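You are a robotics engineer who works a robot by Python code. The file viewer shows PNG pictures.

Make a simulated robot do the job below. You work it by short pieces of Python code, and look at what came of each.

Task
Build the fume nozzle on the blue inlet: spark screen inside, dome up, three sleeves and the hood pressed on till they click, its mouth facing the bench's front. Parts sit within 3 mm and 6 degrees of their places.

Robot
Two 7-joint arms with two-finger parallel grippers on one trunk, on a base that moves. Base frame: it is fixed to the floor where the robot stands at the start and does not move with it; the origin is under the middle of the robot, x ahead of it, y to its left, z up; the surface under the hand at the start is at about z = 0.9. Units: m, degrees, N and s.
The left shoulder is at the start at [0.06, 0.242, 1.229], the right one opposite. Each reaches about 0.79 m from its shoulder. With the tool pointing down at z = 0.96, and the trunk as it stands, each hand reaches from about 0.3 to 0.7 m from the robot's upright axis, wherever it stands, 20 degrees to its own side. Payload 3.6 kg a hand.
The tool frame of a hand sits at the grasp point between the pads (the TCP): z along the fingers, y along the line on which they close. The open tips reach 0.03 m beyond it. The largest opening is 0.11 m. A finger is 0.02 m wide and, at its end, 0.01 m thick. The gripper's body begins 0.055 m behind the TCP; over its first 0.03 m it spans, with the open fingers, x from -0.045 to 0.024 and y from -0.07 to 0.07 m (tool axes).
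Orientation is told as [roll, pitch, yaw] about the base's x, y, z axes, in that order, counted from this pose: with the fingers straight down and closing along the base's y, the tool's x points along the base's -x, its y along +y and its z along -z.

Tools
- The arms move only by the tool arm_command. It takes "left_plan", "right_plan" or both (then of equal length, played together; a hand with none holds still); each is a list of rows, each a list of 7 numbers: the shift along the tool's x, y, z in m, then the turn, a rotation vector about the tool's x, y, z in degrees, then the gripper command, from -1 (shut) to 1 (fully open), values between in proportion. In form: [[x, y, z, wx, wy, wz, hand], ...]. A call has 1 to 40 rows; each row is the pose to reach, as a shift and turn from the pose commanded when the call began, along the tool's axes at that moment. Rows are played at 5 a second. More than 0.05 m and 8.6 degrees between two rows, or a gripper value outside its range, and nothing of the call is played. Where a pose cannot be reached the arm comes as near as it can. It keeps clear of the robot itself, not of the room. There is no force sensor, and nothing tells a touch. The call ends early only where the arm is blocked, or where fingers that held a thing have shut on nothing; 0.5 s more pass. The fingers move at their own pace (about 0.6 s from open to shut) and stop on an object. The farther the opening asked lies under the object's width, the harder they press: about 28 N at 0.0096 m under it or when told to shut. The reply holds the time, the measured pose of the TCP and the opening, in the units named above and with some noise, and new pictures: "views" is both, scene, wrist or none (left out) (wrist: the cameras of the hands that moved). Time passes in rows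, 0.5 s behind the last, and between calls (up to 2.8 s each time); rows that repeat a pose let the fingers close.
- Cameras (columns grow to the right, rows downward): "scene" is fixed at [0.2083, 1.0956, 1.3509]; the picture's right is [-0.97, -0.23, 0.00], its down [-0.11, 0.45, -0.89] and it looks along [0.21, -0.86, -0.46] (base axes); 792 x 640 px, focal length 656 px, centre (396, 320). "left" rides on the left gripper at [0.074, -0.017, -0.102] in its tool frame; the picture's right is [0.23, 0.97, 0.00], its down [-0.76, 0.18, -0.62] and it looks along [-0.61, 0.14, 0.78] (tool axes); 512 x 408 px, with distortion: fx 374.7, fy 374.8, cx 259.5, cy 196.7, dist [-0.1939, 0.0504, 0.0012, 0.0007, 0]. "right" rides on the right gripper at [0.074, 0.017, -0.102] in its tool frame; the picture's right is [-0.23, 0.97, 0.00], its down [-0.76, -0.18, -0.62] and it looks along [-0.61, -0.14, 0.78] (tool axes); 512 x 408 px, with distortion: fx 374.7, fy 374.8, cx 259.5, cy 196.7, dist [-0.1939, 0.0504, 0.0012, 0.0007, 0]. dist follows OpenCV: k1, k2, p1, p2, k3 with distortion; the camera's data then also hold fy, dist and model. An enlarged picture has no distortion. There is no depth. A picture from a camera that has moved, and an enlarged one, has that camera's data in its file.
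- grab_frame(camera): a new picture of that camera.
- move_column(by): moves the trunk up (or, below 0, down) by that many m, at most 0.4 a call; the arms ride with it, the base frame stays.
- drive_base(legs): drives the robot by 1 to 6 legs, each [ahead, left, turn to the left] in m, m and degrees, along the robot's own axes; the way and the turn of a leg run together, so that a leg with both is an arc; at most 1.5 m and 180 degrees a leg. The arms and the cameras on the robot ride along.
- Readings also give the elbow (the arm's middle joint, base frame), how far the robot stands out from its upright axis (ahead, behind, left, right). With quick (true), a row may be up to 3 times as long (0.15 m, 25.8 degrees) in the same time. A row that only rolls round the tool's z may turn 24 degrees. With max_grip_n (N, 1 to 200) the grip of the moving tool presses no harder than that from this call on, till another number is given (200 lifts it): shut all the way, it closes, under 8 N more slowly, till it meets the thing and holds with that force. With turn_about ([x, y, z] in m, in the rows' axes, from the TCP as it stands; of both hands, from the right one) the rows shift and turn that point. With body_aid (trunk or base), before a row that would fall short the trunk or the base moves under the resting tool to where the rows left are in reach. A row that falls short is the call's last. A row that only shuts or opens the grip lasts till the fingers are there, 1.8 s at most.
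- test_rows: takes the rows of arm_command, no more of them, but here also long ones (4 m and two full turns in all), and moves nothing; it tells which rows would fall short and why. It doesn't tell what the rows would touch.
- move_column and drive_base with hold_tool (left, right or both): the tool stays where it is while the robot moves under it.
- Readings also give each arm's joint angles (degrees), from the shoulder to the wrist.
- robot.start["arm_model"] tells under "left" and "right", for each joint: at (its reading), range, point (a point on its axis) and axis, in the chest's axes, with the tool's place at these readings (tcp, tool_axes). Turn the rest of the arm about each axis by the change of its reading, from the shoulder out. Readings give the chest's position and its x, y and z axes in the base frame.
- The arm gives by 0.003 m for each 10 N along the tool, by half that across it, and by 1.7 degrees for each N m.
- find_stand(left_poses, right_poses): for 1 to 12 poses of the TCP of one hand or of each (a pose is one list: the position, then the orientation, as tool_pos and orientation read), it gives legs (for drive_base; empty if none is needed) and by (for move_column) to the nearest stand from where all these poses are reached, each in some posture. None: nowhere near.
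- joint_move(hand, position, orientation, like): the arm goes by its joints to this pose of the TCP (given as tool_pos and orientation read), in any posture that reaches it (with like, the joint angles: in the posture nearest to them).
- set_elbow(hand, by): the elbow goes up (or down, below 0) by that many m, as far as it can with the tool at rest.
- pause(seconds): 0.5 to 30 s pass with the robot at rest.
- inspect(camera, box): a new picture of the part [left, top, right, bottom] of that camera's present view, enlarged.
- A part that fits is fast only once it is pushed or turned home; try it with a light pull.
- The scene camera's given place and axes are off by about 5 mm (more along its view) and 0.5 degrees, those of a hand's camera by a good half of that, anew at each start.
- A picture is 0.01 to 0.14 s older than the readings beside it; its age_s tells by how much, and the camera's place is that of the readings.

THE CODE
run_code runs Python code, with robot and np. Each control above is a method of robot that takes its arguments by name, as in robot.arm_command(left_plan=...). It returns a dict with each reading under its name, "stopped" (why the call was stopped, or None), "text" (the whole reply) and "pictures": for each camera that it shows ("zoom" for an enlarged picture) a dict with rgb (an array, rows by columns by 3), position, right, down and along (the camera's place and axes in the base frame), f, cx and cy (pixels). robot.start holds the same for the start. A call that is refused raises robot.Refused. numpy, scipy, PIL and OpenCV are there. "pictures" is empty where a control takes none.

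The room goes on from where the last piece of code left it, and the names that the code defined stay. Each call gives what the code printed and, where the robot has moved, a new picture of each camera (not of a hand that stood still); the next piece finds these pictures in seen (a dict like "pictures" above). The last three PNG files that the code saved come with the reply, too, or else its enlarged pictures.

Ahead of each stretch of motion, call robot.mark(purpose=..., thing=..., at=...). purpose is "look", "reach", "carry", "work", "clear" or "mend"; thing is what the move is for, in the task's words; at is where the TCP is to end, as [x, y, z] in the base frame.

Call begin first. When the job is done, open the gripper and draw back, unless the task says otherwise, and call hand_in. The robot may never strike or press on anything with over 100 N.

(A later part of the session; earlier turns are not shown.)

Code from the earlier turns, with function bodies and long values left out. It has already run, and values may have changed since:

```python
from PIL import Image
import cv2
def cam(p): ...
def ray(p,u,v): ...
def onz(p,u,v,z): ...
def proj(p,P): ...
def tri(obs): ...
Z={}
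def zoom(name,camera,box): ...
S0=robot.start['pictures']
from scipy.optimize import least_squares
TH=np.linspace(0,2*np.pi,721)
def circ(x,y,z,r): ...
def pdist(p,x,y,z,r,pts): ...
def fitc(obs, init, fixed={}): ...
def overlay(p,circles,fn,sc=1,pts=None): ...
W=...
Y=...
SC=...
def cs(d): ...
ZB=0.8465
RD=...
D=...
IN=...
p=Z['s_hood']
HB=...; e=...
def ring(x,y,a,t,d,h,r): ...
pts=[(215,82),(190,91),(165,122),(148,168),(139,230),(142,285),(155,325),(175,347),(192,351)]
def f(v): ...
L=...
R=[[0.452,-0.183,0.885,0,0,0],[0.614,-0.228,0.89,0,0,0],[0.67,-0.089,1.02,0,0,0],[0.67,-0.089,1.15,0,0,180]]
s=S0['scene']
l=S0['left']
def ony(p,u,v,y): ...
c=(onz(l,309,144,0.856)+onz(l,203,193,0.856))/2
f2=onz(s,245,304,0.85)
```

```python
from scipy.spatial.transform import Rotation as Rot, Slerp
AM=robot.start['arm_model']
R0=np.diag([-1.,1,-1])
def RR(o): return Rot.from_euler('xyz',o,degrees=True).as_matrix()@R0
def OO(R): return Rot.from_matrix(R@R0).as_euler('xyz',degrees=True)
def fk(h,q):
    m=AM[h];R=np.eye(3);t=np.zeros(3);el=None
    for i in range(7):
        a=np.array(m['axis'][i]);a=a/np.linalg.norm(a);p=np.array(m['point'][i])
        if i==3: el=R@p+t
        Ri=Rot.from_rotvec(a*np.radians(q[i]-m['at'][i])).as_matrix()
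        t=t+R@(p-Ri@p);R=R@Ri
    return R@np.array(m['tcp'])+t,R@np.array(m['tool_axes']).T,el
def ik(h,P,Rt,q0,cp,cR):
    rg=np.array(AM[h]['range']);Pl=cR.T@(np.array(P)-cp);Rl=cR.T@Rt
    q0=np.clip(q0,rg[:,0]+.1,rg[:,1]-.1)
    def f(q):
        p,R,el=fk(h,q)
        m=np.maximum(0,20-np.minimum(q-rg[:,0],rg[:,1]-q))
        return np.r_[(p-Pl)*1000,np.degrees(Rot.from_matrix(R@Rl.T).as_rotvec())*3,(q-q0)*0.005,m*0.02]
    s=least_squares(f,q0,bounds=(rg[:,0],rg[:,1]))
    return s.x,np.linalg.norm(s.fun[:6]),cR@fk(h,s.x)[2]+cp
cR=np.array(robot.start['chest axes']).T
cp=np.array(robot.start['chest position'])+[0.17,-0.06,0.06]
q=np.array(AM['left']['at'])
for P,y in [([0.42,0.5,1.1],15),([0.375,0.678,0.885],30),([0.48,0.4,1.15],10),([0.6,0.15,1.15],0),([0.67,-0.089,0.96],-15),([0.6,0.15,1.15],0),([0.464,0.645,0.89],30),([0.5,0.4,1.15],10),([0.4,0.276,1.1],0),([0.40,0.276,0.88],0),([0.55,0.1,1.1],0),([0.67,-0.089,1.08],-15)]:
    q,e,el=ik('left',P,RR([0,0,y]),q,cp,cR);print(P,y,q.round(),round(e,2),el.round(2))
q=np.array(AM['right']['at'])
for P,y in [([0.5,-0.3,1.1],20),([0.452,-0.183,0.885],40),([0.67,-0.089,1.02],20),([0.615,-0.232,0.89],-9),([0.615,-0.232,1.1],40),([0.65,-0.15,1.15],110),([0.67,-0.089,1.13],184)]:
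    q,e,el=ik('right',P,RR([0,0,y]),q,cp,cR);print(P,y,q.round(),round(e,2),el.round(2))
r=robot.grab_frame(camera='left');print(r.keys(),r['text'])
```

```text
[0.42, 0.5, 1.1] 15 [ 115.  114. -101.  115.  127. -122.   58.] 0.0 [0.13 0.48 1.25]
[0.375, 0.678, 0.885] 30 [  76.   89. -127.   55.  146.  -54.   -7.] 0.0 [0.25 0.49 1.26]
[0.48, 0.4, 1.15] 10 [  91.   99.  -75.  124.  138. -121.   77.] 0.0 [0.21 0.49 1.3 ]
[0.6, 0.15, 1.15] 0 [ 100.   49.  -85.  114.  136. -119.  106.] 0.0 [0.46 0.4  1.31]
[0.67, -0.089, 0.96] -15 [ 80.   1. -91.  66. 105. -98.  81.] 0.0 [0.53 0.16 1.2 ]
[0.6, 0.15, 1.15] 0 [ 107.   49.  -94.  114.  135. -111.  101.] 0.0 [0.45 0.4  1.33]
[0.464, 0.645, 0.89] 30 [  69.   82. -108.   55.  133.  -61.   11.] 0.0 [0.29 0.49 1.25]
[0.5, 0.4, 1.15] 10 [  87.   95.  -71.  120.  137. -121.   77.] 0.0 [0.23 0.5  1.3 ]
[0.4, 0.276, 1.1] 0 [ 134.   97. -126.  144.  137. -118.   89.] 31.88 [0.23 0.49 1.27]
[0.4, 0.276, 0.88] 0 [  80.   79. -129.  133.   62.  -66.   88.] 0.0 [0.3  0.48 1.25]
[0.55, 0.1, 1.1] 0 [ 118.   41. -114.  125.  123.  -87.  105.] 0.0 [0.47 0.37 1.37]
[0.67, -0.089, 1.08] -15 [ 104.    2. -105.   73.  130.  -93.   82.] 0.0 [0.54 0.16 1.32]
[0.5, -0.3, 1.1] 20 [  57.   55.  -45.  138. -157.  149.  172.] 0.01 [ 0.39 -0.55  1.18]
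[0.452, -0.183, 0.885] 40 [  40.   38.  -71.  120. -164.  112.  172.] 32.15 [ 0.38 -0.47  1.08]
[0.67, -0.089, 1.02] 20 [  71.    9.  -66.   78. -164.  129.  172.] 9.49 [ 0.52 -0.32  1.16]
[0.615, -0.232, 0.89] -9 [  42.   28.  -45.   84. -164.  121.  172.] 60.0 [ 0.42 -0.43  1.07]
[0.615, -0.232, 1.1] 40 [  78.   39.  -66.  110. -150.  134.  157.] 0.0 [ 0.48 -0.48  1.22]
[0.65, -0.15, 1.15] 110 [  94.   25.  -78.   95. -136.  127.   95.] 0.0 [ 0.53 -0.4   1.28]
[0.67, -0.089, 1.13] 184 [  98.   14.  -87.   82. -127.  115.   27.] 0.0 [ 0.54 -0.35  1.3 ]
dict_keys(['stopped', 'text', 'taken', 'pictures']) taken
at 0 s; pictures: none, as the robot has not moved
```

```python
def ik_el(h,P,Rt,q0,cp,cR,ez):
    Pl=cR.T@(np.array(P)-cp);Rl=cR.T@Rt
    def f(q):
        p,R,el=fk(h,q)
        return np.r_[(p-Pl)*1000,np.degrees(Rot.from_matrix(R@Rl.T).as_rotvec())*3,((cR@el+cp)[2]-ez)*100]
    s=least_squares(f,q0)
    return s.x,np.linalg.norm(s.fun[:6]),cR@fk(h,s.x)[2]+cp
for off in ([0.17,-0.06,0.06],[0.17,-0.02,0.06]):
  cp=np.array(robot.start['chest position'])+off;print(off)
  for P,y in [([0.452,-0.183,0.885],45),([0.615,-0.232,0.89],-9),([0.615,-0.232,0.99],-9),([0.67,-0.089,1.02],45)]:
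    for ez in (1.2,1.25,1.3,1.35):
        q,e,el=ik_el('right',P,RR([0,0,y]),np.array([90,50,-110,100,-100,80,150.]),cp,cR,ez);print(P,y,q.round(),round(e,2),el.round(2))
```

```text
[0.17, -0.06, 0.06]
[0.452, -0.183, 0.885] 45 [  81.   31. -122.  125. -148.   80.  217.] 0.0 [ 0.5  -0.44  1.2 ]
[0.452, -0.183, 0.885] 45 [  93.   23. -135.  125. -142.   65.  231.] 0.0 [ 0.52 -0.4   1.25]
[0.452, -0.183, 0.885] 45 [ 103.   10. -147.  125. -137.   49.  249.] 0.0 [ 0.54 -0.34  1.3 ]
[0.452, -0.183, 0.885] 45 [ 113.  -12. -162.  125. -148.   26.  288.] 0.0 [ 0.53 -0.23  1.35]
[0.615, -0.232, 0.89] -9 [  79.   36. -105.   96. -131.   79.  233.] 0.0 [ 0.48 -0.46  1.2 ]
[0.615, -0.232, 0.89] -9 [  92.   31. -124.   96. -117.   64.  241.] 0.0 [ 0.51 -0.44  1.25]
[0.615, -0.232, 0.89] -9 [ 103.   21. -142.   96. -100.   47.  248.] 0.0 [ 0.53 -0.4   1.3 ]
[0.615, -0.232, 0.89] -9 [ 113.    1. -166.   96.  -58.   20.  238.] 0.0 [ 0.54 -0.3   1.35]
[0.615, -0.232, 0.99] -9 [  75.   40.  -83.  106. -141.  106.  221.] 0.0 [ 0.47 -0.48  1.2 ]
[0.615, -0.232, 0.99] -9 [  89.   40. -101.  106. -127.   92.  230.] 0.0 [ 0.48 -0.48  1.25]
[0.615, -0.232, 0.99] -9 [ 102.   37. -117.  106. -115.   78.  236.] 0.0 [ 0.5  -0.47  1.3 ]
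[0.615, -0.232, 0.99] -9 [ 113.   30. -133.  106. -101.   62.  241.] 0.0 [ 0.5  -0.44  1.35]
[0.67, -0.089, 1.02] 45 [  79.   12.  -79.   81. -146.  115.  163.] 0.0 [ 0.53 -0.34  1.2 ]
[0.67, -0.089, 1.02] 45 [  90.   13.  -95.   81. -126.   99.  173.] 0.0 [ 0.54 -0.34  1.25]
[0.67, -0.089, 1.02] 45 [ 100.   11. -111.   81. -107.   84.  179.] 0.0 [ 0.54 -0.33  1.3 ]
[0.67, -0.089, 1.02] 45 [ 111.    5. -127.   81.  -86.   69.  180.] 0.0 [ 0.54 -0.3   1.35]
[0.17, -0.02, 0.06]
[0.452, -0.183, 0.885] 45 [  79.   40. -120.  128. -151.   80.  211.] 0.0 [ 0.47 -0.44  1.2 ]
[0.452, -0.183, 0.885] 45 [  93.   32. -136.  128. -145.   66.  226.] 0.0 [ 0.5  -0.41  1.25]
[0.452, -0.183, 0.885] 45 [ 103.   19. -150.  128. -142.   49.  245.] 0.0 [ 0.53 -0.35  1.3 ]
[0.452, -0.183, 0.885] 45 [ 113.   -6. -167.  128. -159.   27.  292.] 0.0 [ 0.53 -0.22  1.35]
[0.615, -0.232, 0.89] -9 [  77.   42. -103.   98. -132.   80.  228.] 0.0 [ 0.46 -0.45  1.2 ]
[0.615, -0.232, 0.89] -9 [  91.   37. -123.   98. -118.   64.  237.] 0.0 [ 0.49 -0.43  1.25]
[0.615, -0.232, 0.89] -9 [ 103.   28. -143.   98. -102.   47.  243.] 0.0 [ 0.51 -0.39  1.3 ]
[0.615, -0.232, 0.89] -9 [ 113.    8. -167.   98.  -64.   20.  237.] 0.0 [ 0.53 -0.3   1.35]
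[0.615, -0.232, 0.99] -9 [  73.   46.  -80.  108. -141.  106.  215.] 0.0 [ 0.45 -0.47  1.2 ]
[0.615, -0.232, 0.99] -9 [  88.   46. -100.  108. -128.   92.  225.] 0.0 [ 0.46 -0.47  1.25]
[0.615, -0.232, 0.99] -9 [ 102.   43. -118.  108. -115.   78.  231.] 0.0 [ 0.48 -0.46  1.3 ]
[0.615, -0.232, 0.99] -9 [ 114.   36. -135.  108. -102.   62.  236.] 0.0 [ 0.49 -0.43  1.35]
[0.67, -0.089, 1.02] 45 [  78.   19.  -79.   86. -145.  115.  161.] 0.0 [ 0.52 -0.34  1.2 ]
[0.67, -0.089, 1.02] 45 [  89.   20.  -95.   86. -127.   99.  171.] 0.0 [ 0.53 -0.34  1.25]
[0.67, -0.089, 1.02] 45 [ 100.   17. -110.   86. -109.   85.  177.] 0.0 [ 0.54 -0.33  1.3 ]
[0.67, -0.089, 1.02] 45 [ 111.   12. -127.   86.  -90.   69.  180.] 0.0 [ 0.53 -0.3   1.35]
at 0 s; pictures: none, as the robot has not moved
```

```python
from scipy.interpolate import PchipInterpolator, CubicSpline
robot.mark(purpose='reach',thing='spark screen',at=[0.375,0.678,0.886])
r=robot.drive_base(legs=[[0.155,-0.075,0]])
print(r['text'])
LAST=r
```

```text
t: 2.3
left_tool_pos: [0.472, 0.2444, 1.1586]
left_orientation: [-0.1, 0.1, 0.1]
left_finger_gap: 0.1102
left_joint angles: [100.3, 76.9, -66.7, 133.5, 163.8, -139.6, 113.9]
left_elbow: [0.3131, 0.4648, 1.2495]
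right_tool_pos: [0.6393, -0.4974, 1.1253]
right_orientation: [0.1, -0.1, -0.1]
right_finger_gap: 0.1101
right_joint angles: [103.5, 65.5, -83.7, 89.6, -133.2, 128.7, 158.6]
right_elbow: [0.3725, -0.5878, 1.2544]
trunk travel left (down, up): [-0.345, 0.418]
robot x, y, heading: [0.1549, -0.0759, 0.2]
stands out: [0.535, 0.32, 0.608, 0.578]
chest position: [0.1985, -0.0754, 1.2296]
chest axes: [[0.9938, 0.0, -0.1113], [0.0, 1.0, 0.0004], [0.1113, -0.0004, 0.9938]]
at 2 s; pictures: scene, right, left
```

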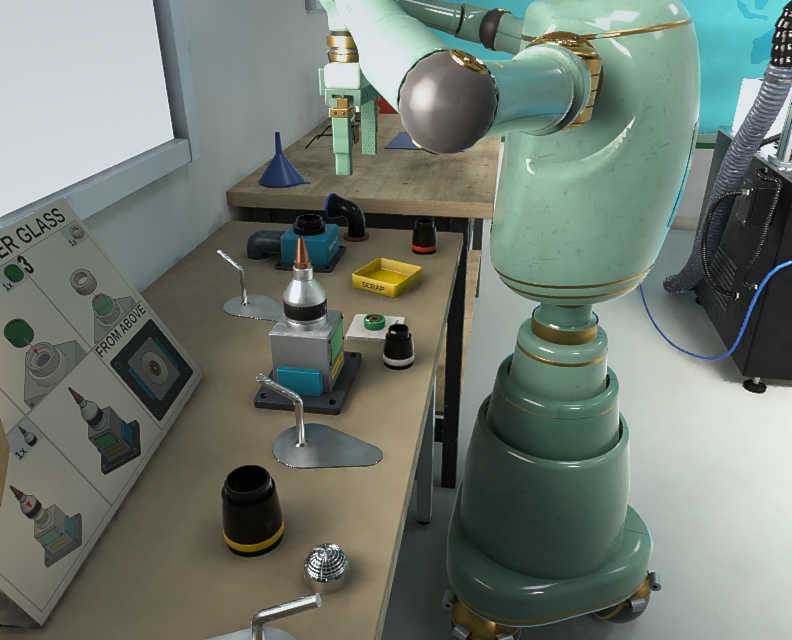

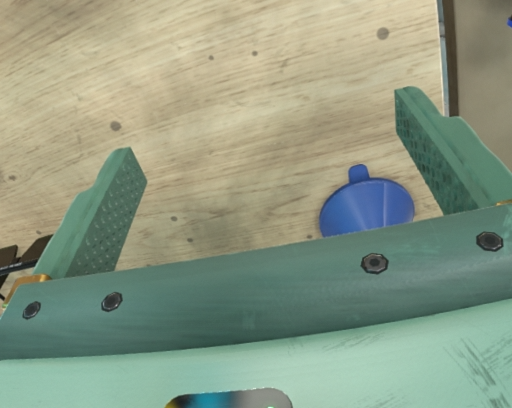

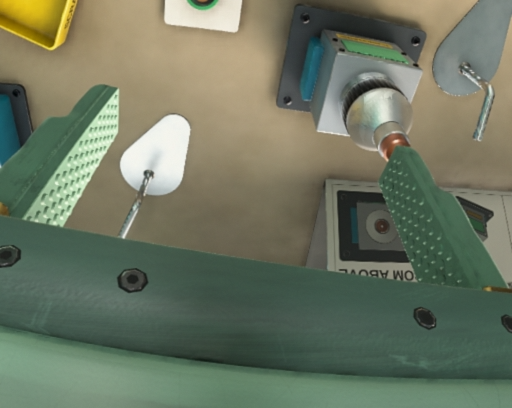

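```python
S1=dict(seen)
def mark_pts(p,P,fn,sc=1):
    im=np.ascontiguousarray(p['rgb']).copy()
    if sc!=1: im=cv2.resize(im,None,fx=sc,fy=sc,interpolation=cv2.INTER_CUBIC)
    q=(proj(p,np.array(P))+.5)*sc-.5
    for a in q: cv2.drawMarker(im,(int(round(a[0])),int(round(a[1]))),(255,0,255),cv2.MARKER_CROSS,9,1)
    if fn: Image.fromarray(im).save(fn)
    return im
Pl=np.array(LAST['left_tool_pos']);Rl=RR(LAST['left_orientation'])
tips=[Pl+Rl@np.array([x,y,z]) for x in (-.01,.01) for y in (-.0551,.0551) for z in (0.03,0)]
zoom('lf1','left',[40,70,165,170]);zoom('lf2','left',[350,130,475,230]);zoom('sf','scene',[290,70,420,180])
a=mark_pts(Z['lf1'],tips,None,2);b=mark_pts(Z['lf2'],tips,None,2)
Image.fromarray(a).save('o1.png');Image.fromarray(b).save('o2.png');mark_pts(Z['sf'],tips,'o3.png');
```

```text
at 2 s; pictures: o1.png, o2.png, o3.png
```

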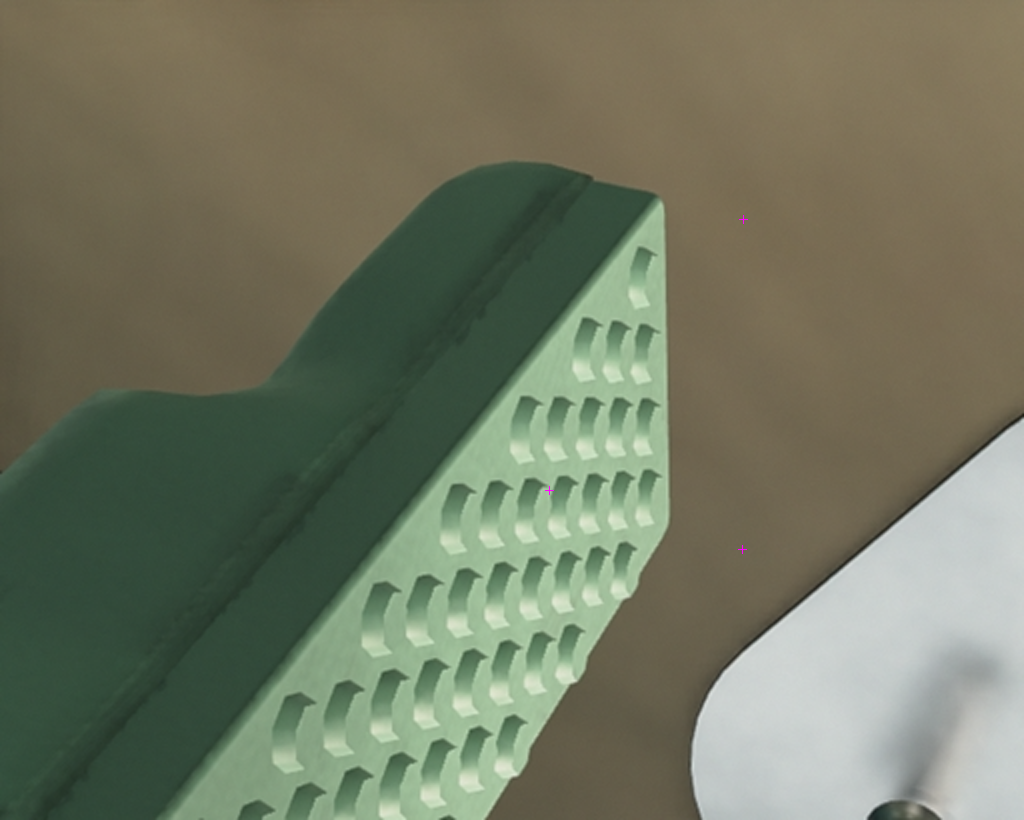

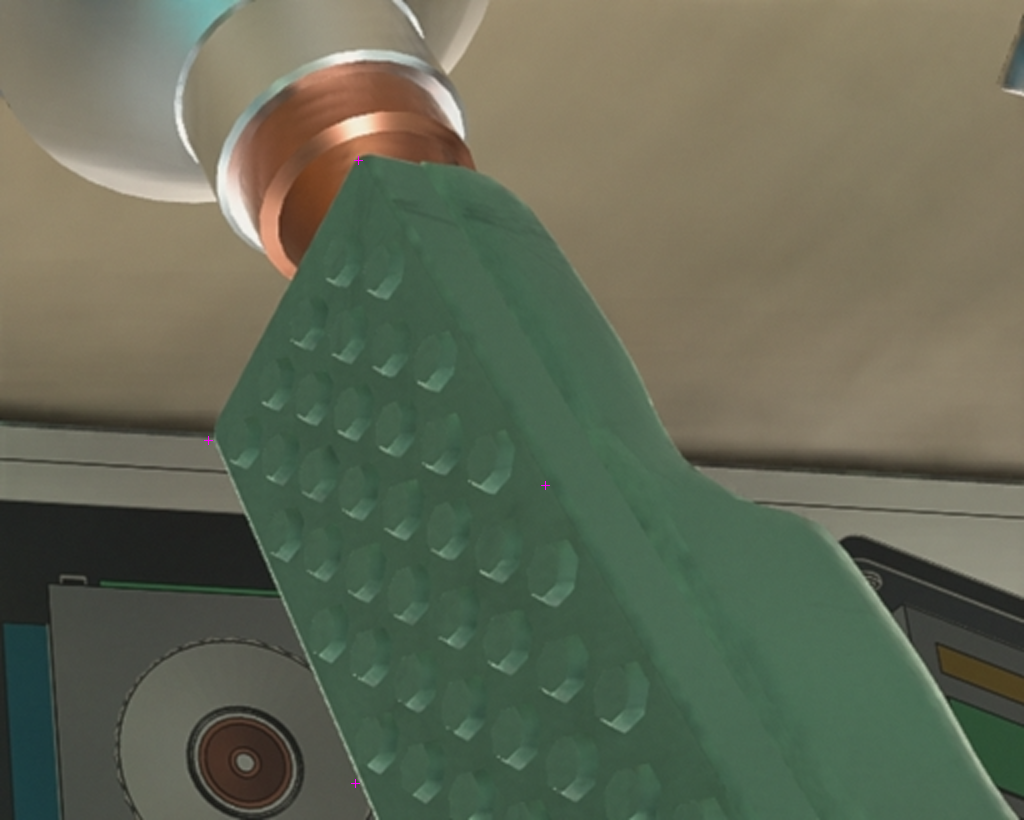

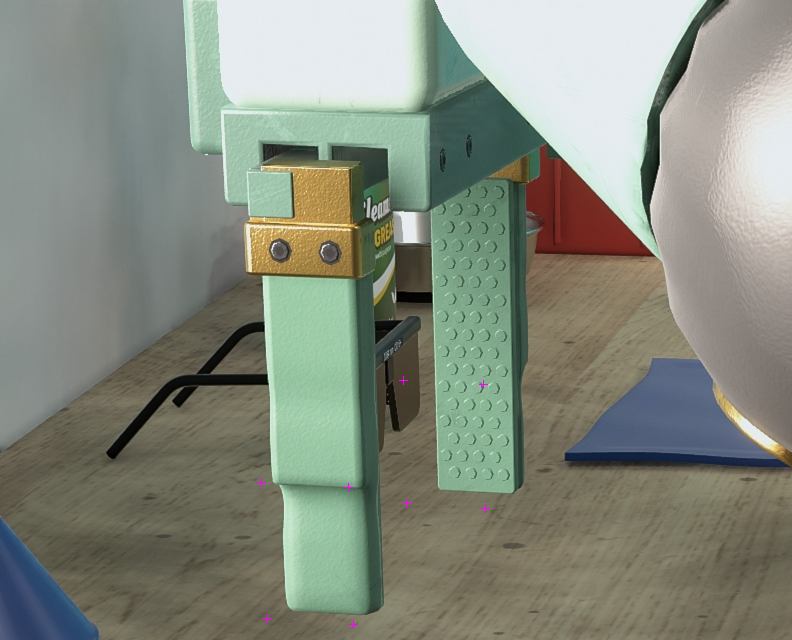

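```python
def show(name,fn=None,sc=1,g=0.6):
    im=(255*(Z[name]['rgb']/255.)**g).astype(np.uint8)
    if sc!=1: im=cv2.resize(im,None,fx=sc,fy=sc,interpolation=cv2.INTER_CUBIC)
    Image.fromarray(im).save(fn or name+'.png')
zoom('l1_laser','left',[265,0,430,132]);zoom('s_laser','scene',[245,325,370,425]);zoom('l1_left','left',[0,0,170,136])
show('l1_laser',sc=2);show('s_laser');show('l1_left',sc=2)
```

```text
at 2 s; pictures: l1_laser.png, s_laser.png, l1_left.png
```

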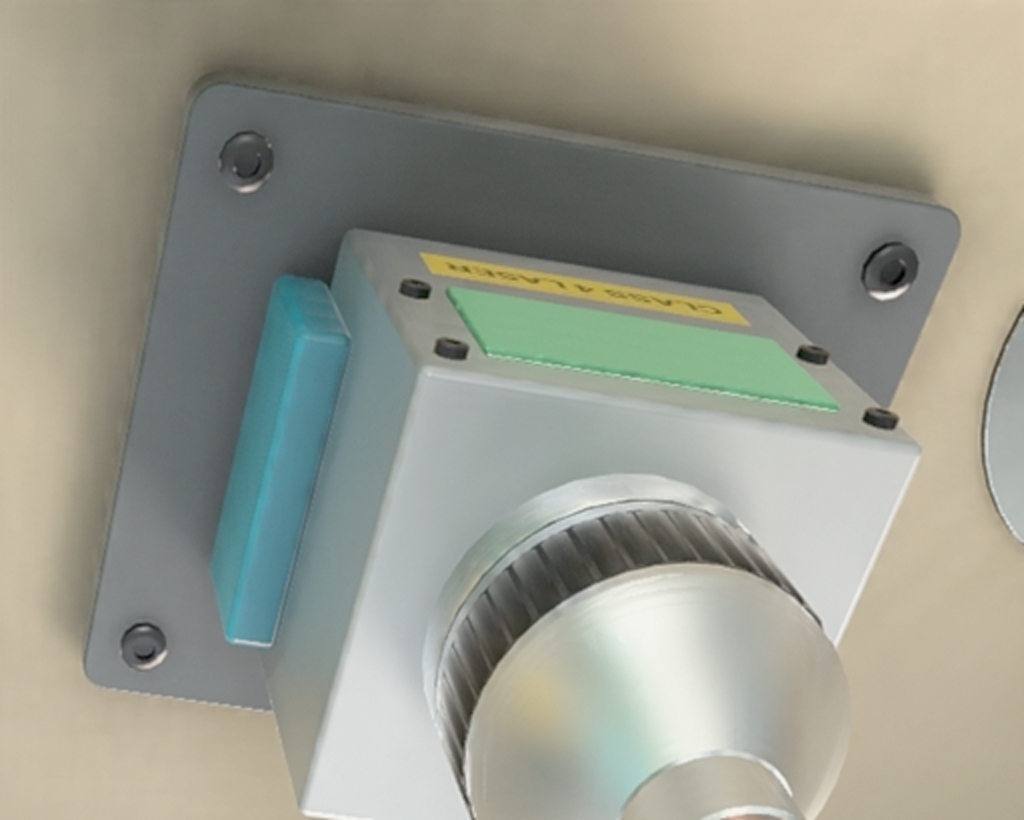

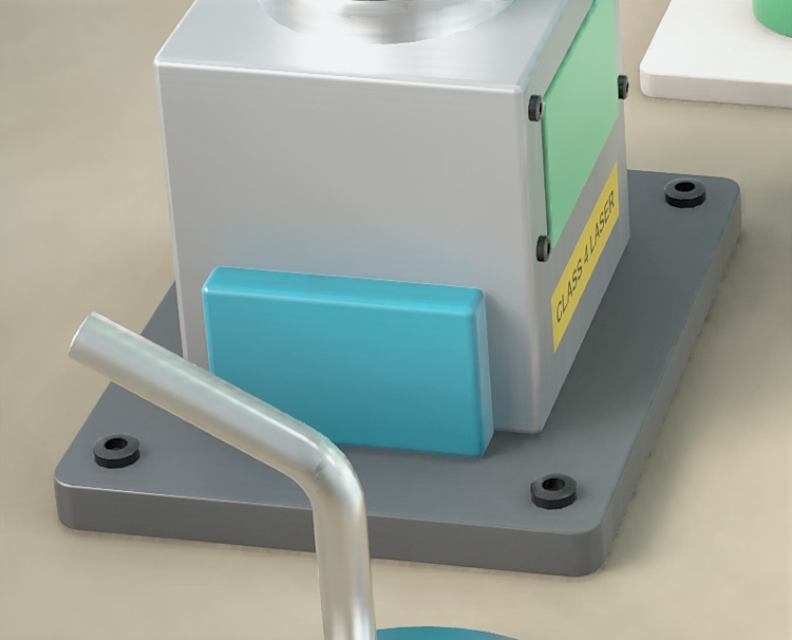

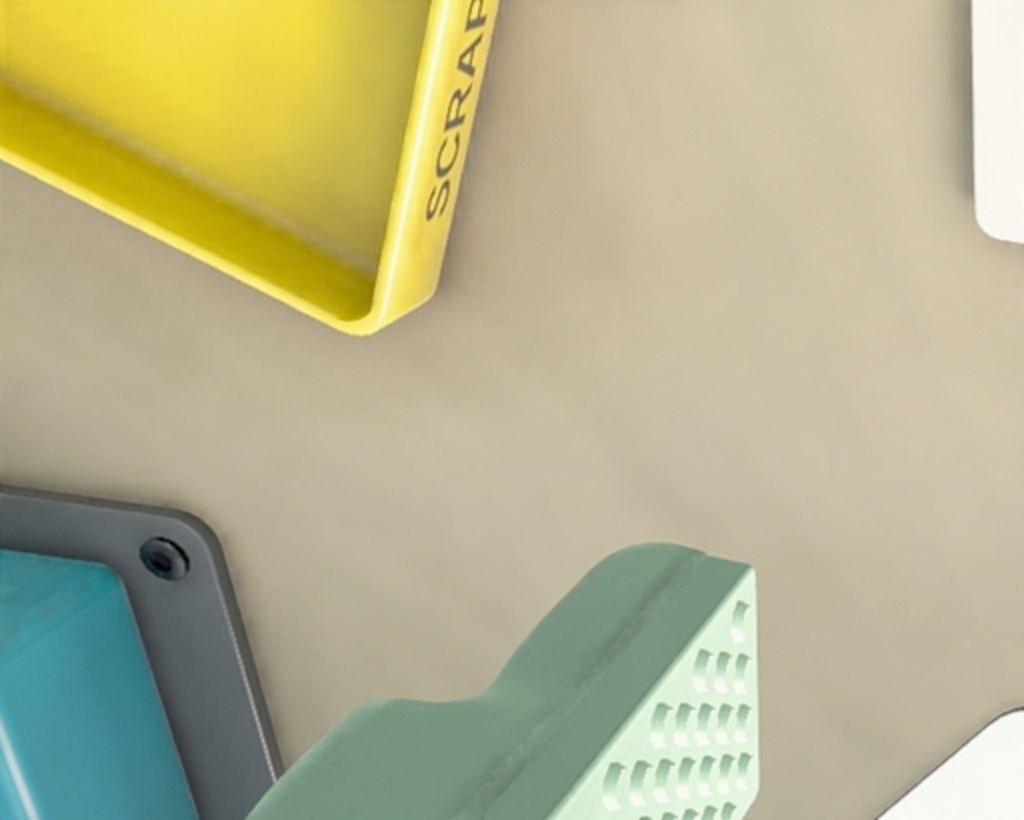

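```python
zoom('rf1','right',[55,135,180,235]);zoom('rf2','right',[365,70,490,170]);zoom('r1_c','right',[400,0,512,90])
show('rf1',sc=2,g=.8);show('rf2',sc=2,g=.8);show('r1_c',sc=2)
```

```text
at 2 s; pictures: rf1.png, rf2.png, r1_c.png
```

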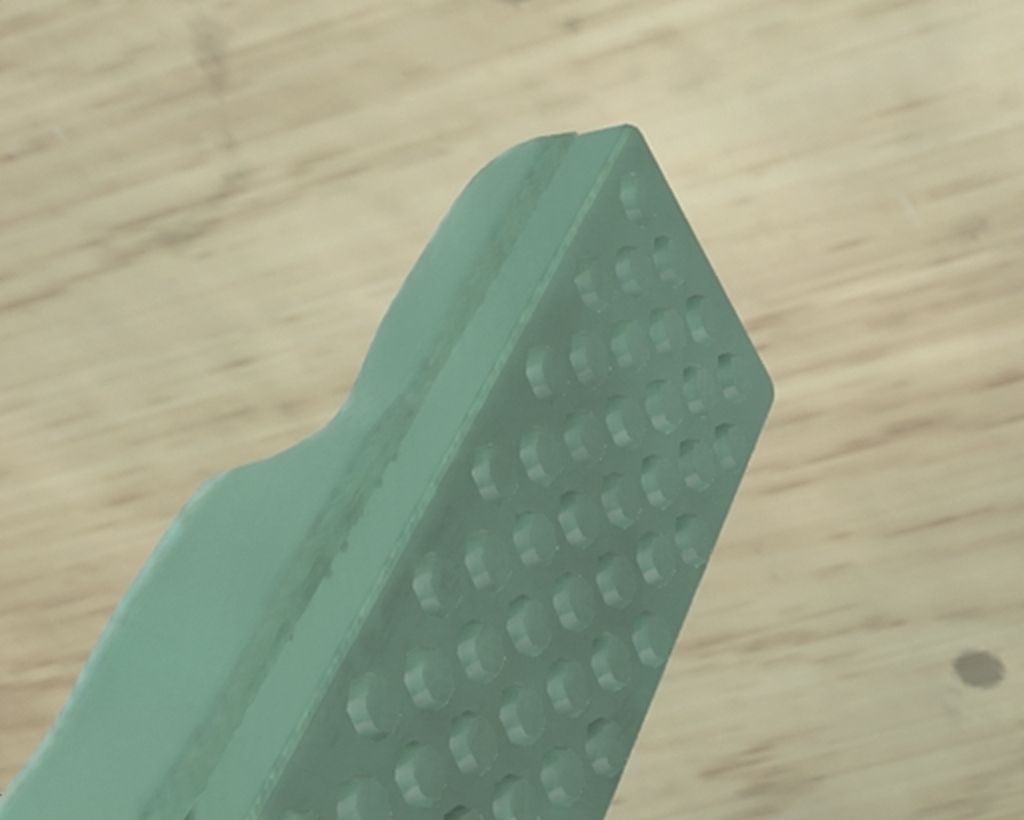

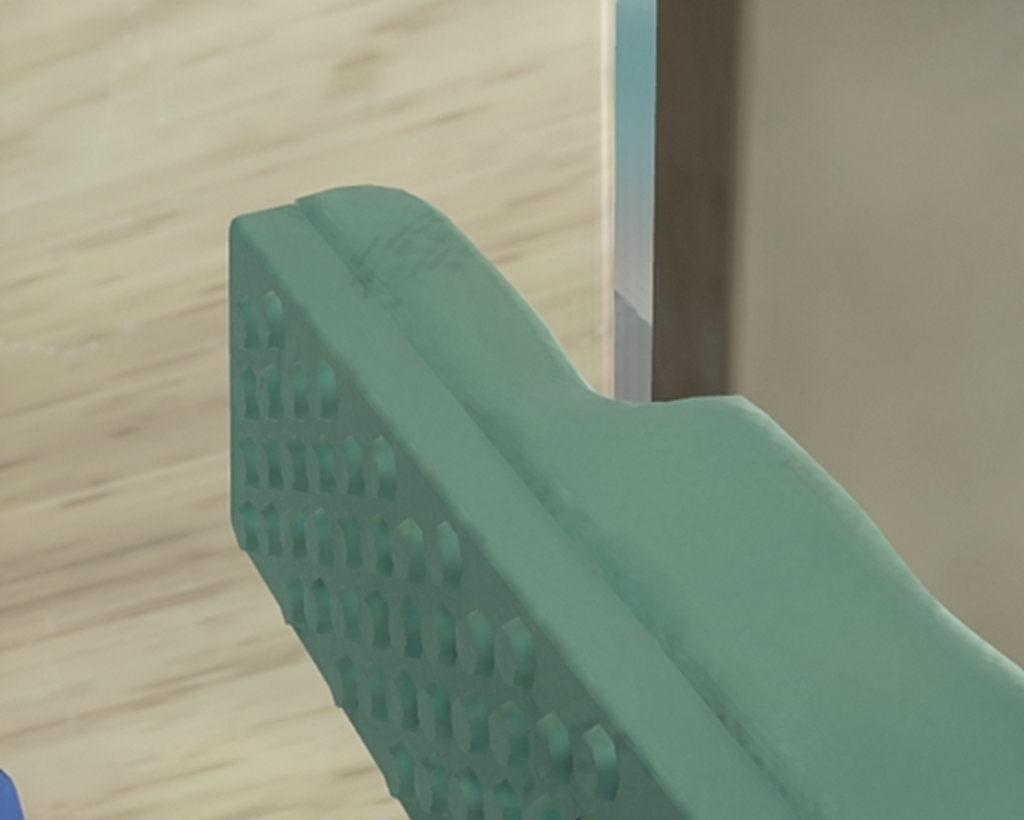

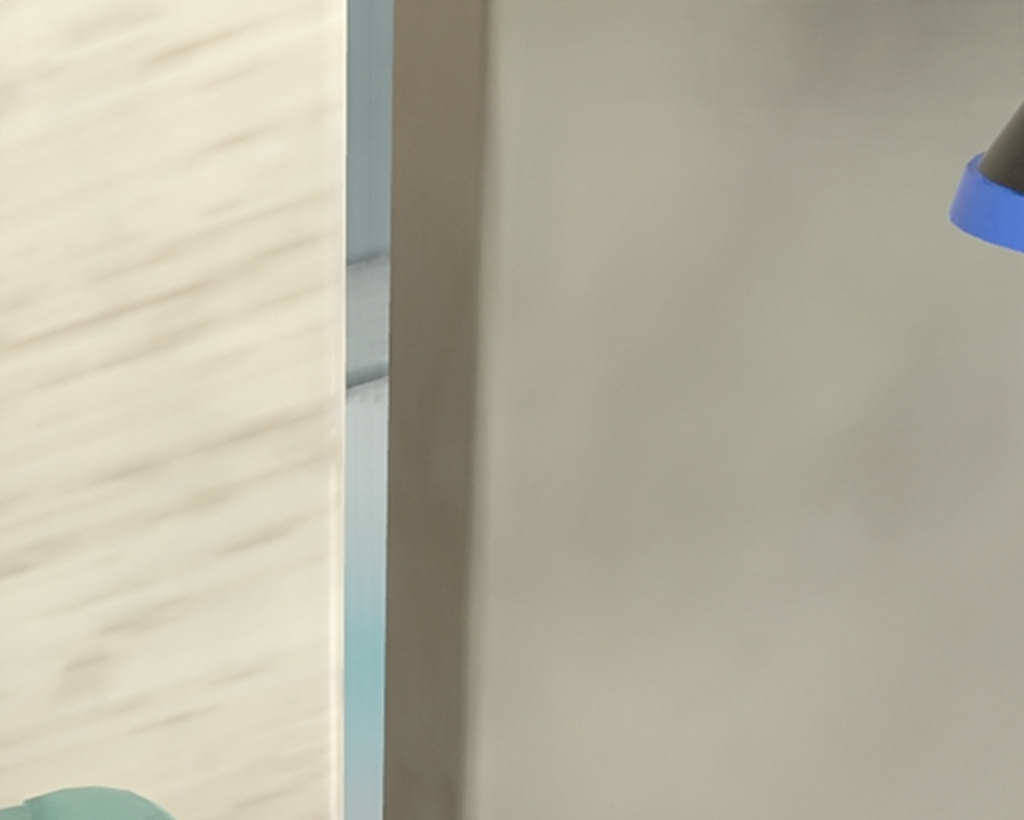

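```python
ST={0:robot.start,1:LAST}; SID=1
def tag(p,c,s): p['cam']=c;p['sid']=s;return p
for c in S0: Z[c+'0']=tag(dict(S0[c]),c,0)
for c in S1: Z[c+'1']=tag(dict(S1[c]),c,1)
for k in ['s_inlet','s_red','s_white','s_yel','s_in2','s_hood']: tag(Z[k],'scene',0)
for k in ['l_white','l_yel']: tag(Z[k],'left',0)
tag(Z['r_hood'],'right',0)
for k in ['sf','s_laser']: tag(Z[k],'scene',1)
for k in ['lf1','lf2','l1_laser','l1_left']: tag(Z[k],'left',1)
for k in ['rf1','rf2','r1_c']: tag(Z[k],'right',1)
def zoom(name,camera,box):
    r=robot.inspect(camera=camera,box=[int(b) for b in box]); Z[name]=tag(r['pictures']['zoom'],camera,SID); return Z[name]
PAR={};PRI={};OBS=[]
def par(n,v,s=None):
    if n not in PAR:
        PAR[n]=np.array(v,float).ravel()
        if s is not None: PRI[n]=(PAR[n].copy(),np.array(s,float)*np.ones(len(PAR[n])))
d2r=np.pi/180
par('c_scene',np.zeros(6),[.005,.005,.01]+[.5*d2r]*3)
for h in ('left','right'): par('c_'+h,np.zeros(6),[.003,.003,.005]+[.3*d2r]*3)
par('pad',[0.0098,0.0002,0.03],[.0004,.0004,.0005])
def rv(w): return cv2.Rodrigues(np.array(w,float))[0]
def need(h,s): par(f'n_{h}{s}',np.zeros(6),[.0005]*3+[.08*d2r]*3)
def tool(h,s):
    n=PAR.get(f'n_{h}{s}',np.zeros(6))
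    return np.array(ST[s][h+'_tool_pos'])+n[:3],rv(n[3:])@RR(ST[s][h+'_orientation'])
def C(name):
    p=Z[name];c=PAR['c_'+p['cam']]
    R=np.stack([p['right'],p['down'],p['along']],1);o=p['position']+R@c[:3];R=R@rv(c[3:])
    if p['cam']!='scene':
        n=PAR.get(f"n_{p['cam']}{p['sid']}")
        if n is not None:
            T=np.array(ST[p['sid']][p['cam']+'_tool_pos']);N=rv(n[3:]);o=T+n[:3]+N@(o-T);R=N@R
    q=dict(p);q.update(position=o,right=R[:,0],down=R[:,1],along=R[:,2]);return q
def deps(name):
    p=Z[name];d=['c_'+p['cam']]
    if p['cam']!='scene': need(p['cam'],p['sid']);d.append(f"n_{p['cam']}{p['sid']}")
    return d
def unsc(pts,sc): return (np.atleast_2d(np.array(pts,float))+.5)/sc-.5
def o_pt(pic,n,uv,sc=1,sig=1.0,z0=0.86):
    uv=unsc(uv,sc)[0];par(n,onz(Z[pic],*uv,z0),0.3)
    OBS.append((f'{pic}:{n}',deps(pic)+[n],lambda:(proj(C(pic),PAR[n])[0]-uv)/sig))
def o_tip(pic,h,sx,sy,uv,sc=1,sig=1.5):
    uv=unsc(uv,sc)[0];s=Z[pic]['sid'];need(h,s);g=ST[s][h+'_finger_gap']/2
    def f():
        P,R=tool(h,s);a=PAR['pad']
        return (proj(C(pic),P+R@np.array([sx*a[0],sy*(g+a[1]),a[2]]))[0]-uv)/sig
    OBS.append((f'{pic}:tip{sx}{sy}',deps(pic)+['pad',f'n_{h}{s}'],f))
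def curve_res(q,pts):
    i=np.argmin(((q[None,:-1]-pts[:,None])**2).sum(2),1)
    t=q[i+1]-q[(i-1)%(len(q)-1)];t/=np.linalg.norm(t,axis=1)[:,None]
    d=pts-q[i];return d[:,0]*t[:,1]-d[:,1]*t[:,0]
def o_c(pic,ob,n,pts,sc=1,sig=1.5):
    pts=unsc(pts,sc)
    zn='zb' if n=='b' and ob!='IN' else f'{ob}_{n}_z'
    OBS.append((f'{pic}:{ob}{n}',deps(pic)+[ob,zn,f'{ob}_{n}_r'],lambda:curve_res(proj(C(pic),circ(*PAR[ob],PAR[zn][0],PAR[f'{ob}_{n}_r'][0])),pts)/sig))
def solve(it=8,verbose=True):
    keys=list(PAR);off={};n=0
    for k in keys: off[k]=n;n+=len(PAR[k])
    global COV
    for _ in range(it):
        H=np.eye(n)*1.0;g=np.zeros(n)
        for k,(m,s) in PRI.items():
            i=off[k]+np.arange(len(m));H[i,i]+=1/s**2;g[i]+=(PAR[k]-m)/s**2
        for nm,dp,f in OBS:
            r=f();J=[];I=[]
            for k in dict.fromkeys(dp):
                for j in range(len(PAR[k])):
                    PAR[k][j]+=2e-5;J.append((f()-r)/2e-5);PAR[k][j]-=2e-5;I.append(off[k]+j)
            w=1/np.maximum(1,np.abs(r)/2);J=np.array(J).T
            H[np.ix_(I,I)]+=J.T@(J*w[:,None]);g[I]+=J.T@(w*r)
        d=-np.linalg.solve(H,g)
        for k in keys: PAR[k]+=d[off[k]:off[k]+len(PAR[k])]
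    sd=np.sqrt(np.diag(np.linalg.inv(H)));COV={k:sd[off[k]:off[k]+len(PAR[k])] for k in keys}
    if verbose:
        print('bad:',[(nm,np.round(f(),1).tolist()) for nm,dp,f in OBS if np.abs(f()).max()>2.5])
def rep(*ks):
    for k in PAR:
        if any(k==a or k.startswith(a+'_') for a in ks): print(k,np.round(PAR[k],4),'+-',np.round(COV[k]*1000,1))
par('zb',[ZB],0.05)
for ob,d in dict(W=W,Y=Y,SC=SC,RD=RD,IN=IN,D=D).items():
    par(ob,[d['x'],d['y']],0.1)
    for k in d:
        if k[-2:] in('_z','_r') and (k!='b_z' or ob=='IN'): par(f'{ob}_{k}',[d[k]],0.05)
o_tip('lf1','left',1,-1,(664,195),2);o_tip('lf1','left',-1,-1,(669,525),2)
o_tip('lf2','left',1,1,(364,152),2);o_tip('lf2','left',-1,1,(213,437),2)
o_tip('rf1','right',1,-1,(634,122),2);o_tip('rf1','right',-1,-1,(776,392),2)
o_tip('rf2','right',1,1,(228,219),2);o_tip('rf2','right',-1,1,(231,524),2)
o_tip('sf','left',-1,-1,(438,490));o_tip('sf','left',1,-1,(516,494))
o_pt('l1_laser','sA',(246,165),2);o_pt('l1_laser','sB',(891,273),2);o_pt('l1_laser','sC',(144,650),2)
o_pt('left0','sA',(209.5,132),sig=.7);o_pt('left0','sB',(309,144.5),sig=.7);o_pt('left0','sC',(203.5,193.5),sig=.7)
o_pt('s_laser','sA',(685,187));o_pt('s_laser','sB',(554,485));o_pt('s_white','sA',(98,384))
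o_pt('l1_laser','sE',(881,413),2,sig=1.5);o_pt('s_laser','sE',(538,109),sig=1.5)
o_pt('l1_laser','sF',(814,350),2,sig=1.5);o_pt('s_laser','sF',(546,249),sig=1.5)
o_pt('l1_laser','sG',(451,343),2,sig=1.5);o_pt('s_laser','sG',(626,87),sig=1.5)
o_pt('l1_left','iB',(161,559),2);o_pt('s_inlet','iB',(449,585))
o_pt('r_hood','iC',(460,147));o_pt('s_inlet','iC',(550,434))
o_pt('s_yel','apex',(522,396));o_pt('l_yel','apex',(499,124))
o_pt('s_inlet','iA',(104,565))
OBS.append(('lvl',['iA','iB','iC','sA','sB','sC'],lambda:np.array([PAR['iA'][2]-PAR['iB'][2],PAR['iC'][2]-PAR['iB'][2],PAR['sA'][2]-PAR['sB'][2],PAR['sA'][2]-PAR['sC'][2]])/1e-4))
OBS.append(('mid',['iA','iC','IN'],lambda:((PAR['iA']+PAR['iC'])[:2]/2-PAR['IN'])/1e-3))
o_c('s_white','W','in',[(360,198),(422,170),(485,198),(422,226)]);o_c('l_white','W','in',[(183,262),(235,213),(288,264),(237,313)])
o_c('s_white','W','sh',[(328,255),(516,255),(422,294)]);o_c('l_white','W','sh',[(163,237),(243,163),(323,241)])
o_c('s_white','W','b',[(315,452),(420,500),(528,452),(360,491),(480,491)]);o_c('l_white','W','b',[(258,86),(210,100),(310,103)])
o_c('s_yel','Y','in',[(173,150),(255,91),(316,128),(235,186)]);o_c('l_yel','Y','in',[(303,342),(355,304),(398,328),(345,370)])
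o_c('s_yel','Y','sh',[(152,190),(345,160),(235,240)])
o_c('s_yel','Y','b',[(250,417),(190,402),(320,400),(370,350)]);o_c('l_yel','Y','b',[(290,184),(240,203),(211,245)])
o_c('s_yel','SC','sh',[(445,447),(607,432),(525,507)]);o_c('l_yel','SC','sh',[(422,115),(480,58)])
o_c('s_yel','SC','b',[(525,550),(470,535),(585,527),(609,480)]);o_c('l_yel','SC','b',[(404,100),(430,58),(480,41)])
o_c('s_red','RD','in',[(339,220),(395,202),(450,221),(393,237)]);o_c('s_red','RD','sh',[(314,260),(472,263),(393,287)]);o_c('s_red','RD','b',[(303,430),(390,464),(477,432),(340,458),(440,459)])
o_c('s_in2','IN','in',[(232,238),(385,193),(532,234),(380,278),(290,272),(480,267),(300,202),(470,202)],sig=2.5)
o_c('s_in2','IN','sh',[(166,322),(610,312),(385,381),(250,371),(520,365)],sig=2.5)
o_c('s_in2','IN','b',[(172,408),(385,465),(612,398),(260,453),(520,449)],sig=2.5)
o_c('s_in2','IN','sp',[(211,255),(555,246),(385,298)],sig=2.5)
o_c('s_inlet','D','t',[(562,359),(656,392),(750,362),(720,335),(590,337),(600,385),(710,387)]);o_c('s_inlet','D','b',[(563,375),(656,406),(749,378)])
o_c('r_hood','D','b',[(238,86),(190,101),(160,127)]);o_c('r_hood','D','t',[(310,143),(295,108)])
solve();rep('c','pad','zb','W','Y','SC','RD','IN','D','apex','iA','iB','iC','n')
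```

```text
bad: [('l1_laser:sG', [0.1, -12.0]), ('s_laser:sG', [-9.5, -0.4]), ('s_in2:INin', [-1.9, 1.2, -0.5, 1.7, 1.2, 0.2, 0.3, 2.5])]
c_scene [-0.0021  0.0075 -0.0052  0.0027 -0.0044 -0.0029] +- [1.7 1.4 3.7 1.5 1.8 2. ]
c_left [ 0.002   0.0003  0.0034 -0.     -0.0008 -0.0007] +- [0.5 0.5 0.8 2.3 2.8 1.3]
c_right [-0.0019  0.0005 -0.0042  0.0015 -0.0017  0.0056] +- [0.7 0.7 0.9 3.6 4.1 1.5]
pad [0.0098 0.001  0.03  ] +- [0.1 0.3 0.5]
zb [0.8405] +- [1.4]
W [0.4056 0.2775] +- [0.7 0.8]
W_in_z [0.8996] +- [1.2]
W_in_r [0.0126] +- [0.1]
W_sh_z [0.8875] +- [1.2]
W_sh_r [0.0195] +- [0.2]
W_b_r [0.0227] +- [0.2]
Y [0.4688 0.6506] +- [1.1 1.7]
Y_in_z [0.9151] +- [1.2]
Y_in_r [0.0194] +- [0.2]
Y_sh_z [0.9024] +- [1.3]
Y_sh_r [0.0263] +- [0.3]
Y_b_r [0.0299] +- [0.5]
SC [0.3788 0.6827] +- [1.1 1.9]
SC_sh_z [0.8556] +- [1.4]
SC_sh_r [0.0217] +- [0.3]
SC_b_r [0.0218] +- [0.4]
RD [ 0.4613 -0.1881] +- [0.9 1.8]
RD_in_z [0.9072] +- [1.3]
RD_in_r [0.0163] +- [0.3]
RD_sh_z [0.8945] +- [1.3]
RD_sh_r [0.0233] +- [0.3]
RD_b_r [0.0262] +- [0.3]
IN [ 0.6789 -0.0877] +- [1.3 1.8]
IN_in_z [0.9272] +- [1.2]
IN_in_r [0.0223] +- [0.2]
IN_sh_z [0.9155] +- [1.2]
IN_sh_r [0.0339] +- [0.3]
IN_b_z [0.9025] +- [1.3]
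IN_b_r [0.034] +- [0.4]
IN_sp_z [0.9261] +- [1.3]
IN_sp_r [0.0263] +- [0.4]
IN_lg_z [0.9238] +- [49.9]
IN_lg_r [0.023] +- [49.9]
D [ 0.6251 -0.2332] +- [1.2 1.4]
D_t_z [0.8452] +- [1.4]
D_t_r [0.0299] +- [0.3]
D_b_r [0.0297] +- [0.4]
n_left1 [-0.0004  0.0002 -0.0003  0.0005  0.0013  0.0004] +- [0.4 0.4 0.5 1.2 1.2 1.1]
n_right1 [-0.  0.  0. -0. -0. -0.] +- [0.5 0.5 0.5 1.4 1.4 1.4]
n_left0 [ 0.0004 -0.0003  0.0004 -0.0004 -0.0014 -0.0004] +- [0.5 0.5 0.5 1.2 1.3 1.1]
iB [ 0.6247 -0.0325  0.8489] +- [1.2 1.5 1.4]
iC [ 0.634  -0.1521  0.8489] +- [1.2 1.5 1.4]
n_right0 [-0.      0.     -0.     -0.      0.0001  0.0001] +- [0.5 0.5 0.5 1.4 1.4 1.4]
apex [0.3793 0.6824 0.8723] +- [1.1 1.9 1.3]
iA [ 0.7237 -0.0233  0.8489] +- [1.5 1.7 1.4]
at 2 s; pictures: none, as the robot has not moved
```

```python
OBS[:]=[o for o in OBS if not o[0].endswith(':sG')];solve(4);rep('zb','SC','IN')
CMD={h:[np.array(LAST[h+'_tool_pos']),RR(LAST[h+'_orientation']),1.0,0.0] for h in ('left','right')}
CMD['left'][0],CMD['left'][1]=tool('left',1)
def gcmd(g): return float(np.clip(2*g/0.11-1,-1,1))
def path(h,wps,vmax=0.045,acc=0.014,wmax=8.0):
    # wps: (x,y,z,yaw,gap); smooth curve through them, eased at both ends
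    P,R,g,yaw=CMD[h]
    A=np.array([[*P,yaw,(g+1)*0.055]]+[list(w) for w in wps],float)
    k=vmax/wmax
    s=np.r_[0,np.cumsum(np.maximum(np.maximum(np.linalg.norm(np.diff(A[:,:3],axis=0),axis=1),np.abs(np.diff(A[:,3]))*k),1e-5))]
    D_=PchipInterpolator(s,A)(np.linspace(0,s[-1],800))
    l=np.r_[0,np.cumsum(np.maximum(np.linalg.norm(np.diff(D_[:,:3],axis=0),axis=1),np.abs(np.diff(D_[:,3]))*k)+1e-10)]
    n=1
    while True:
        v=np.minimum(vmax,acc*np.minimum(np.arange(1,n+1),np.arange(n,0,-1)))
        if v.sum()>=l[-1]: break
        n+=1
    t=np.cumsum(v)/v.sum()*l[-1]
    return np.stack([np.interp(t,l,D_[:,j]) for j in range(5)],1)
TILT={'left':np.eye(3),'right':np.eye(3)}
def rows_of(h,T):
    P,R,g,yaw=CMD[h]
    return [[*map(float,R.T@(t[:3]-P)),*map(float,np.degrees(Rot.from_matrix(R.T@RR([0,0,t[3]])@TILT[h]).as_rotvec())),gcmd(t[4])] for t in np.array(T,float)]
def newstate(r):
    global SID,LAST
    SID+=1;ST[SID]=r;LAST=r
def play(plans,**kw):
    r=robot.arm_command(**{h+'_plan':rows_of(h,T) for h,T in plans.items()},**kw);newstate(r)
    for h,T in plans.items():
        t=np.array(T[-1],float);CMD[h]=[t[:3].copy(),RR([0,0,t[3]])@TILT[h],gcmd(t[4]),t[3]]
        print(SID,'t',r['t'],h,r[h+'_tool_pos'],r[h+'_orientation'],'gap',r[h+'_finger_gap'],'err mm',np.round((np.array(r[h+'_tool_pos'])-t[:3])*1000,1),r[h+'_joint angles'],'stopped',r['stopped'])
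    if r['stopped'] or 'short' in r['text']: print(r['text'])
    return r
def test(plans):
    r=robot.test_rows(**{h+'_plan':rows_of(h,T) for h,T in plans.items()});print(r['text']);return r
x,y=PAR['SC']
T=path('left',[(0.45,0.42,1.15,12,0.10),(0.39,0.64,1.035,27,0.075),(x,y,0.925,30,0.07)])
print(T.round(3));r=test({'left':T});print({k:v for k,v in r.items() if k!='text'})
```

```text
bad: [('s_in2:INin', [-1.9, 1.2, -0.5, 1.7, 1.2, 0.2, 0.3, 2.5])]
zb [0.8406] +- [1.4]
SC [0.3787 0.6826] +- [1.1 1.9]
SC_sh_z [0.8557] +- [1.4]
SC_sh_r [0.0217] +- [0.3]
SC_b_r [0.0218] +- [0.4]
IN [ 0.6788 -0.0876] +- [1.3 1.8]
IN_in_z [0.9272] +- [1.2]
IN_in_r [0.0223] +- [0.2]
IN_sh_z [0.9155] +- [1.2]
IN_sh_r [0.0339] +- [0.3]
IN_b_z [0.9025] +- [1.3]
IN_b_r [0.034] +- [0.4]
IN_sp_z [0.9261] +- [1.3]
IN_sp_r [0.0263] +- [0.4]
IN_lg_z [0.9238] +- [49.9]
IN_lg_r [0.023] +- [49.9]
[[ 0.471  0.258  1.158  0.93   0.109]
 [ 0.468  0.285  1.158  2.788  0.108]
 [ 0.464  0.326  1.156  5.567  0.106]
 [ 0.458  0.369  1.154  8.531  0.104]
 [ 0.451  0.412  1.151 11.48   0.101]
 [ 0.443  0.455  1.144 14.375  0.097]
 [ 0.433  0.496  1.132 17.144  0.093]
 [ 0.422  0.534  1.115 19.784  0.088]
 [ 0.411  0.571  1.094 22.293  0.084]
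 [ 0.4    0.606  1.07  24.642  0.079]
 [ 0.391  0.636  1.04  26.743  0.075]
 [ 0.385  0.659  1.003 28.311  0.073]
 [ 0.381  0.673  0.965 29.31   0.071]
 [ 0.379  0.68   0.938 29.802  0.07 ]
 [ 0.379  0.683  0.925 30.     0.07 ]]
every row is in reach
{'stopped': None, 'every row is in reach': '', 'pictures': {}}
at 2 s; pictures: scene
```

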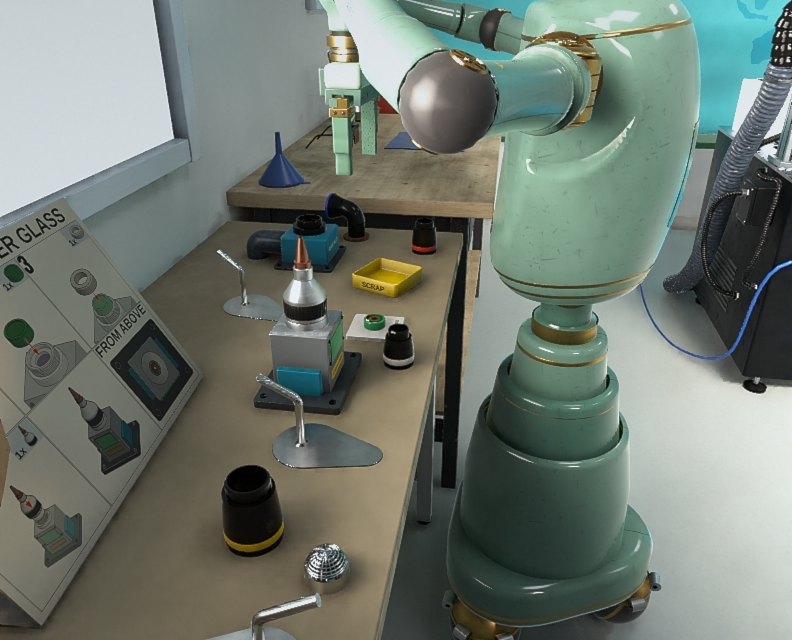

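```python
robot.mark(purpose='reach',thing='spark screen',at=[float(x),float(y),0.879])
r=play({'left':T});print(r['text'])
zoom('l2_sc','left',[170,10,370,170]);zoom('s2_sc','scene',[240,450,420,610])
show('l2_sc',sc=2,g=.8);show('s2_sc',g=.8)
```

```text
2 t 6.5 left [0.38, 0.6815, 0.9283] [0.0, -0.2, 29.9] gap 0.0697 err mm [ 1.3 -1.1  3.3] [105.8, 99.2, -121.5, 58.9, 124.5, -83.1, 12.1] stopped None
t: 6.5
left_tool_pos: [0.38, 0.6815, 0.9283]
left_orientation: [0.0, -0.2, 29.9]
left_finger_gap: 0.0697
left_joint angles: [105.8, 99.2, -121.5, 58.9, 124.5, -83.1, 12.1]
left_elbow: [0.1972, 0.4788, 1.209]
right_tool_pos: [0.6389, -0.498, 1.1264]
right_orientation: [0.0, -0.1, -0.1]
right_finger_gap: 0.1101
right_joint angles: [103.4, 65.5, -83.7, 89.7, -133.2, 128.7, 158.6]
right_elbow: [0.3725, -0.5878, 1.2544]
left joints allow a turn about the tool's z of: [190.0, -160.0]
trunk travel left (down, up): [-0.345, 0.418]
robot x, y, heading: [0.1546, -0.0757, 0.2]
stands out: [0.534, 0.32, 0.817, 0.577]
chest position: [0.1972, -0.0753, 1.2316]
chest axes: [[0.9939, 0.0, -0.1106], [0.0, 1.0, -0.0001], [0.1106, 0.0001, 0.9939]]
at 7 s; pictures: scene, left, l2_sc.png, s2_sc.png
```

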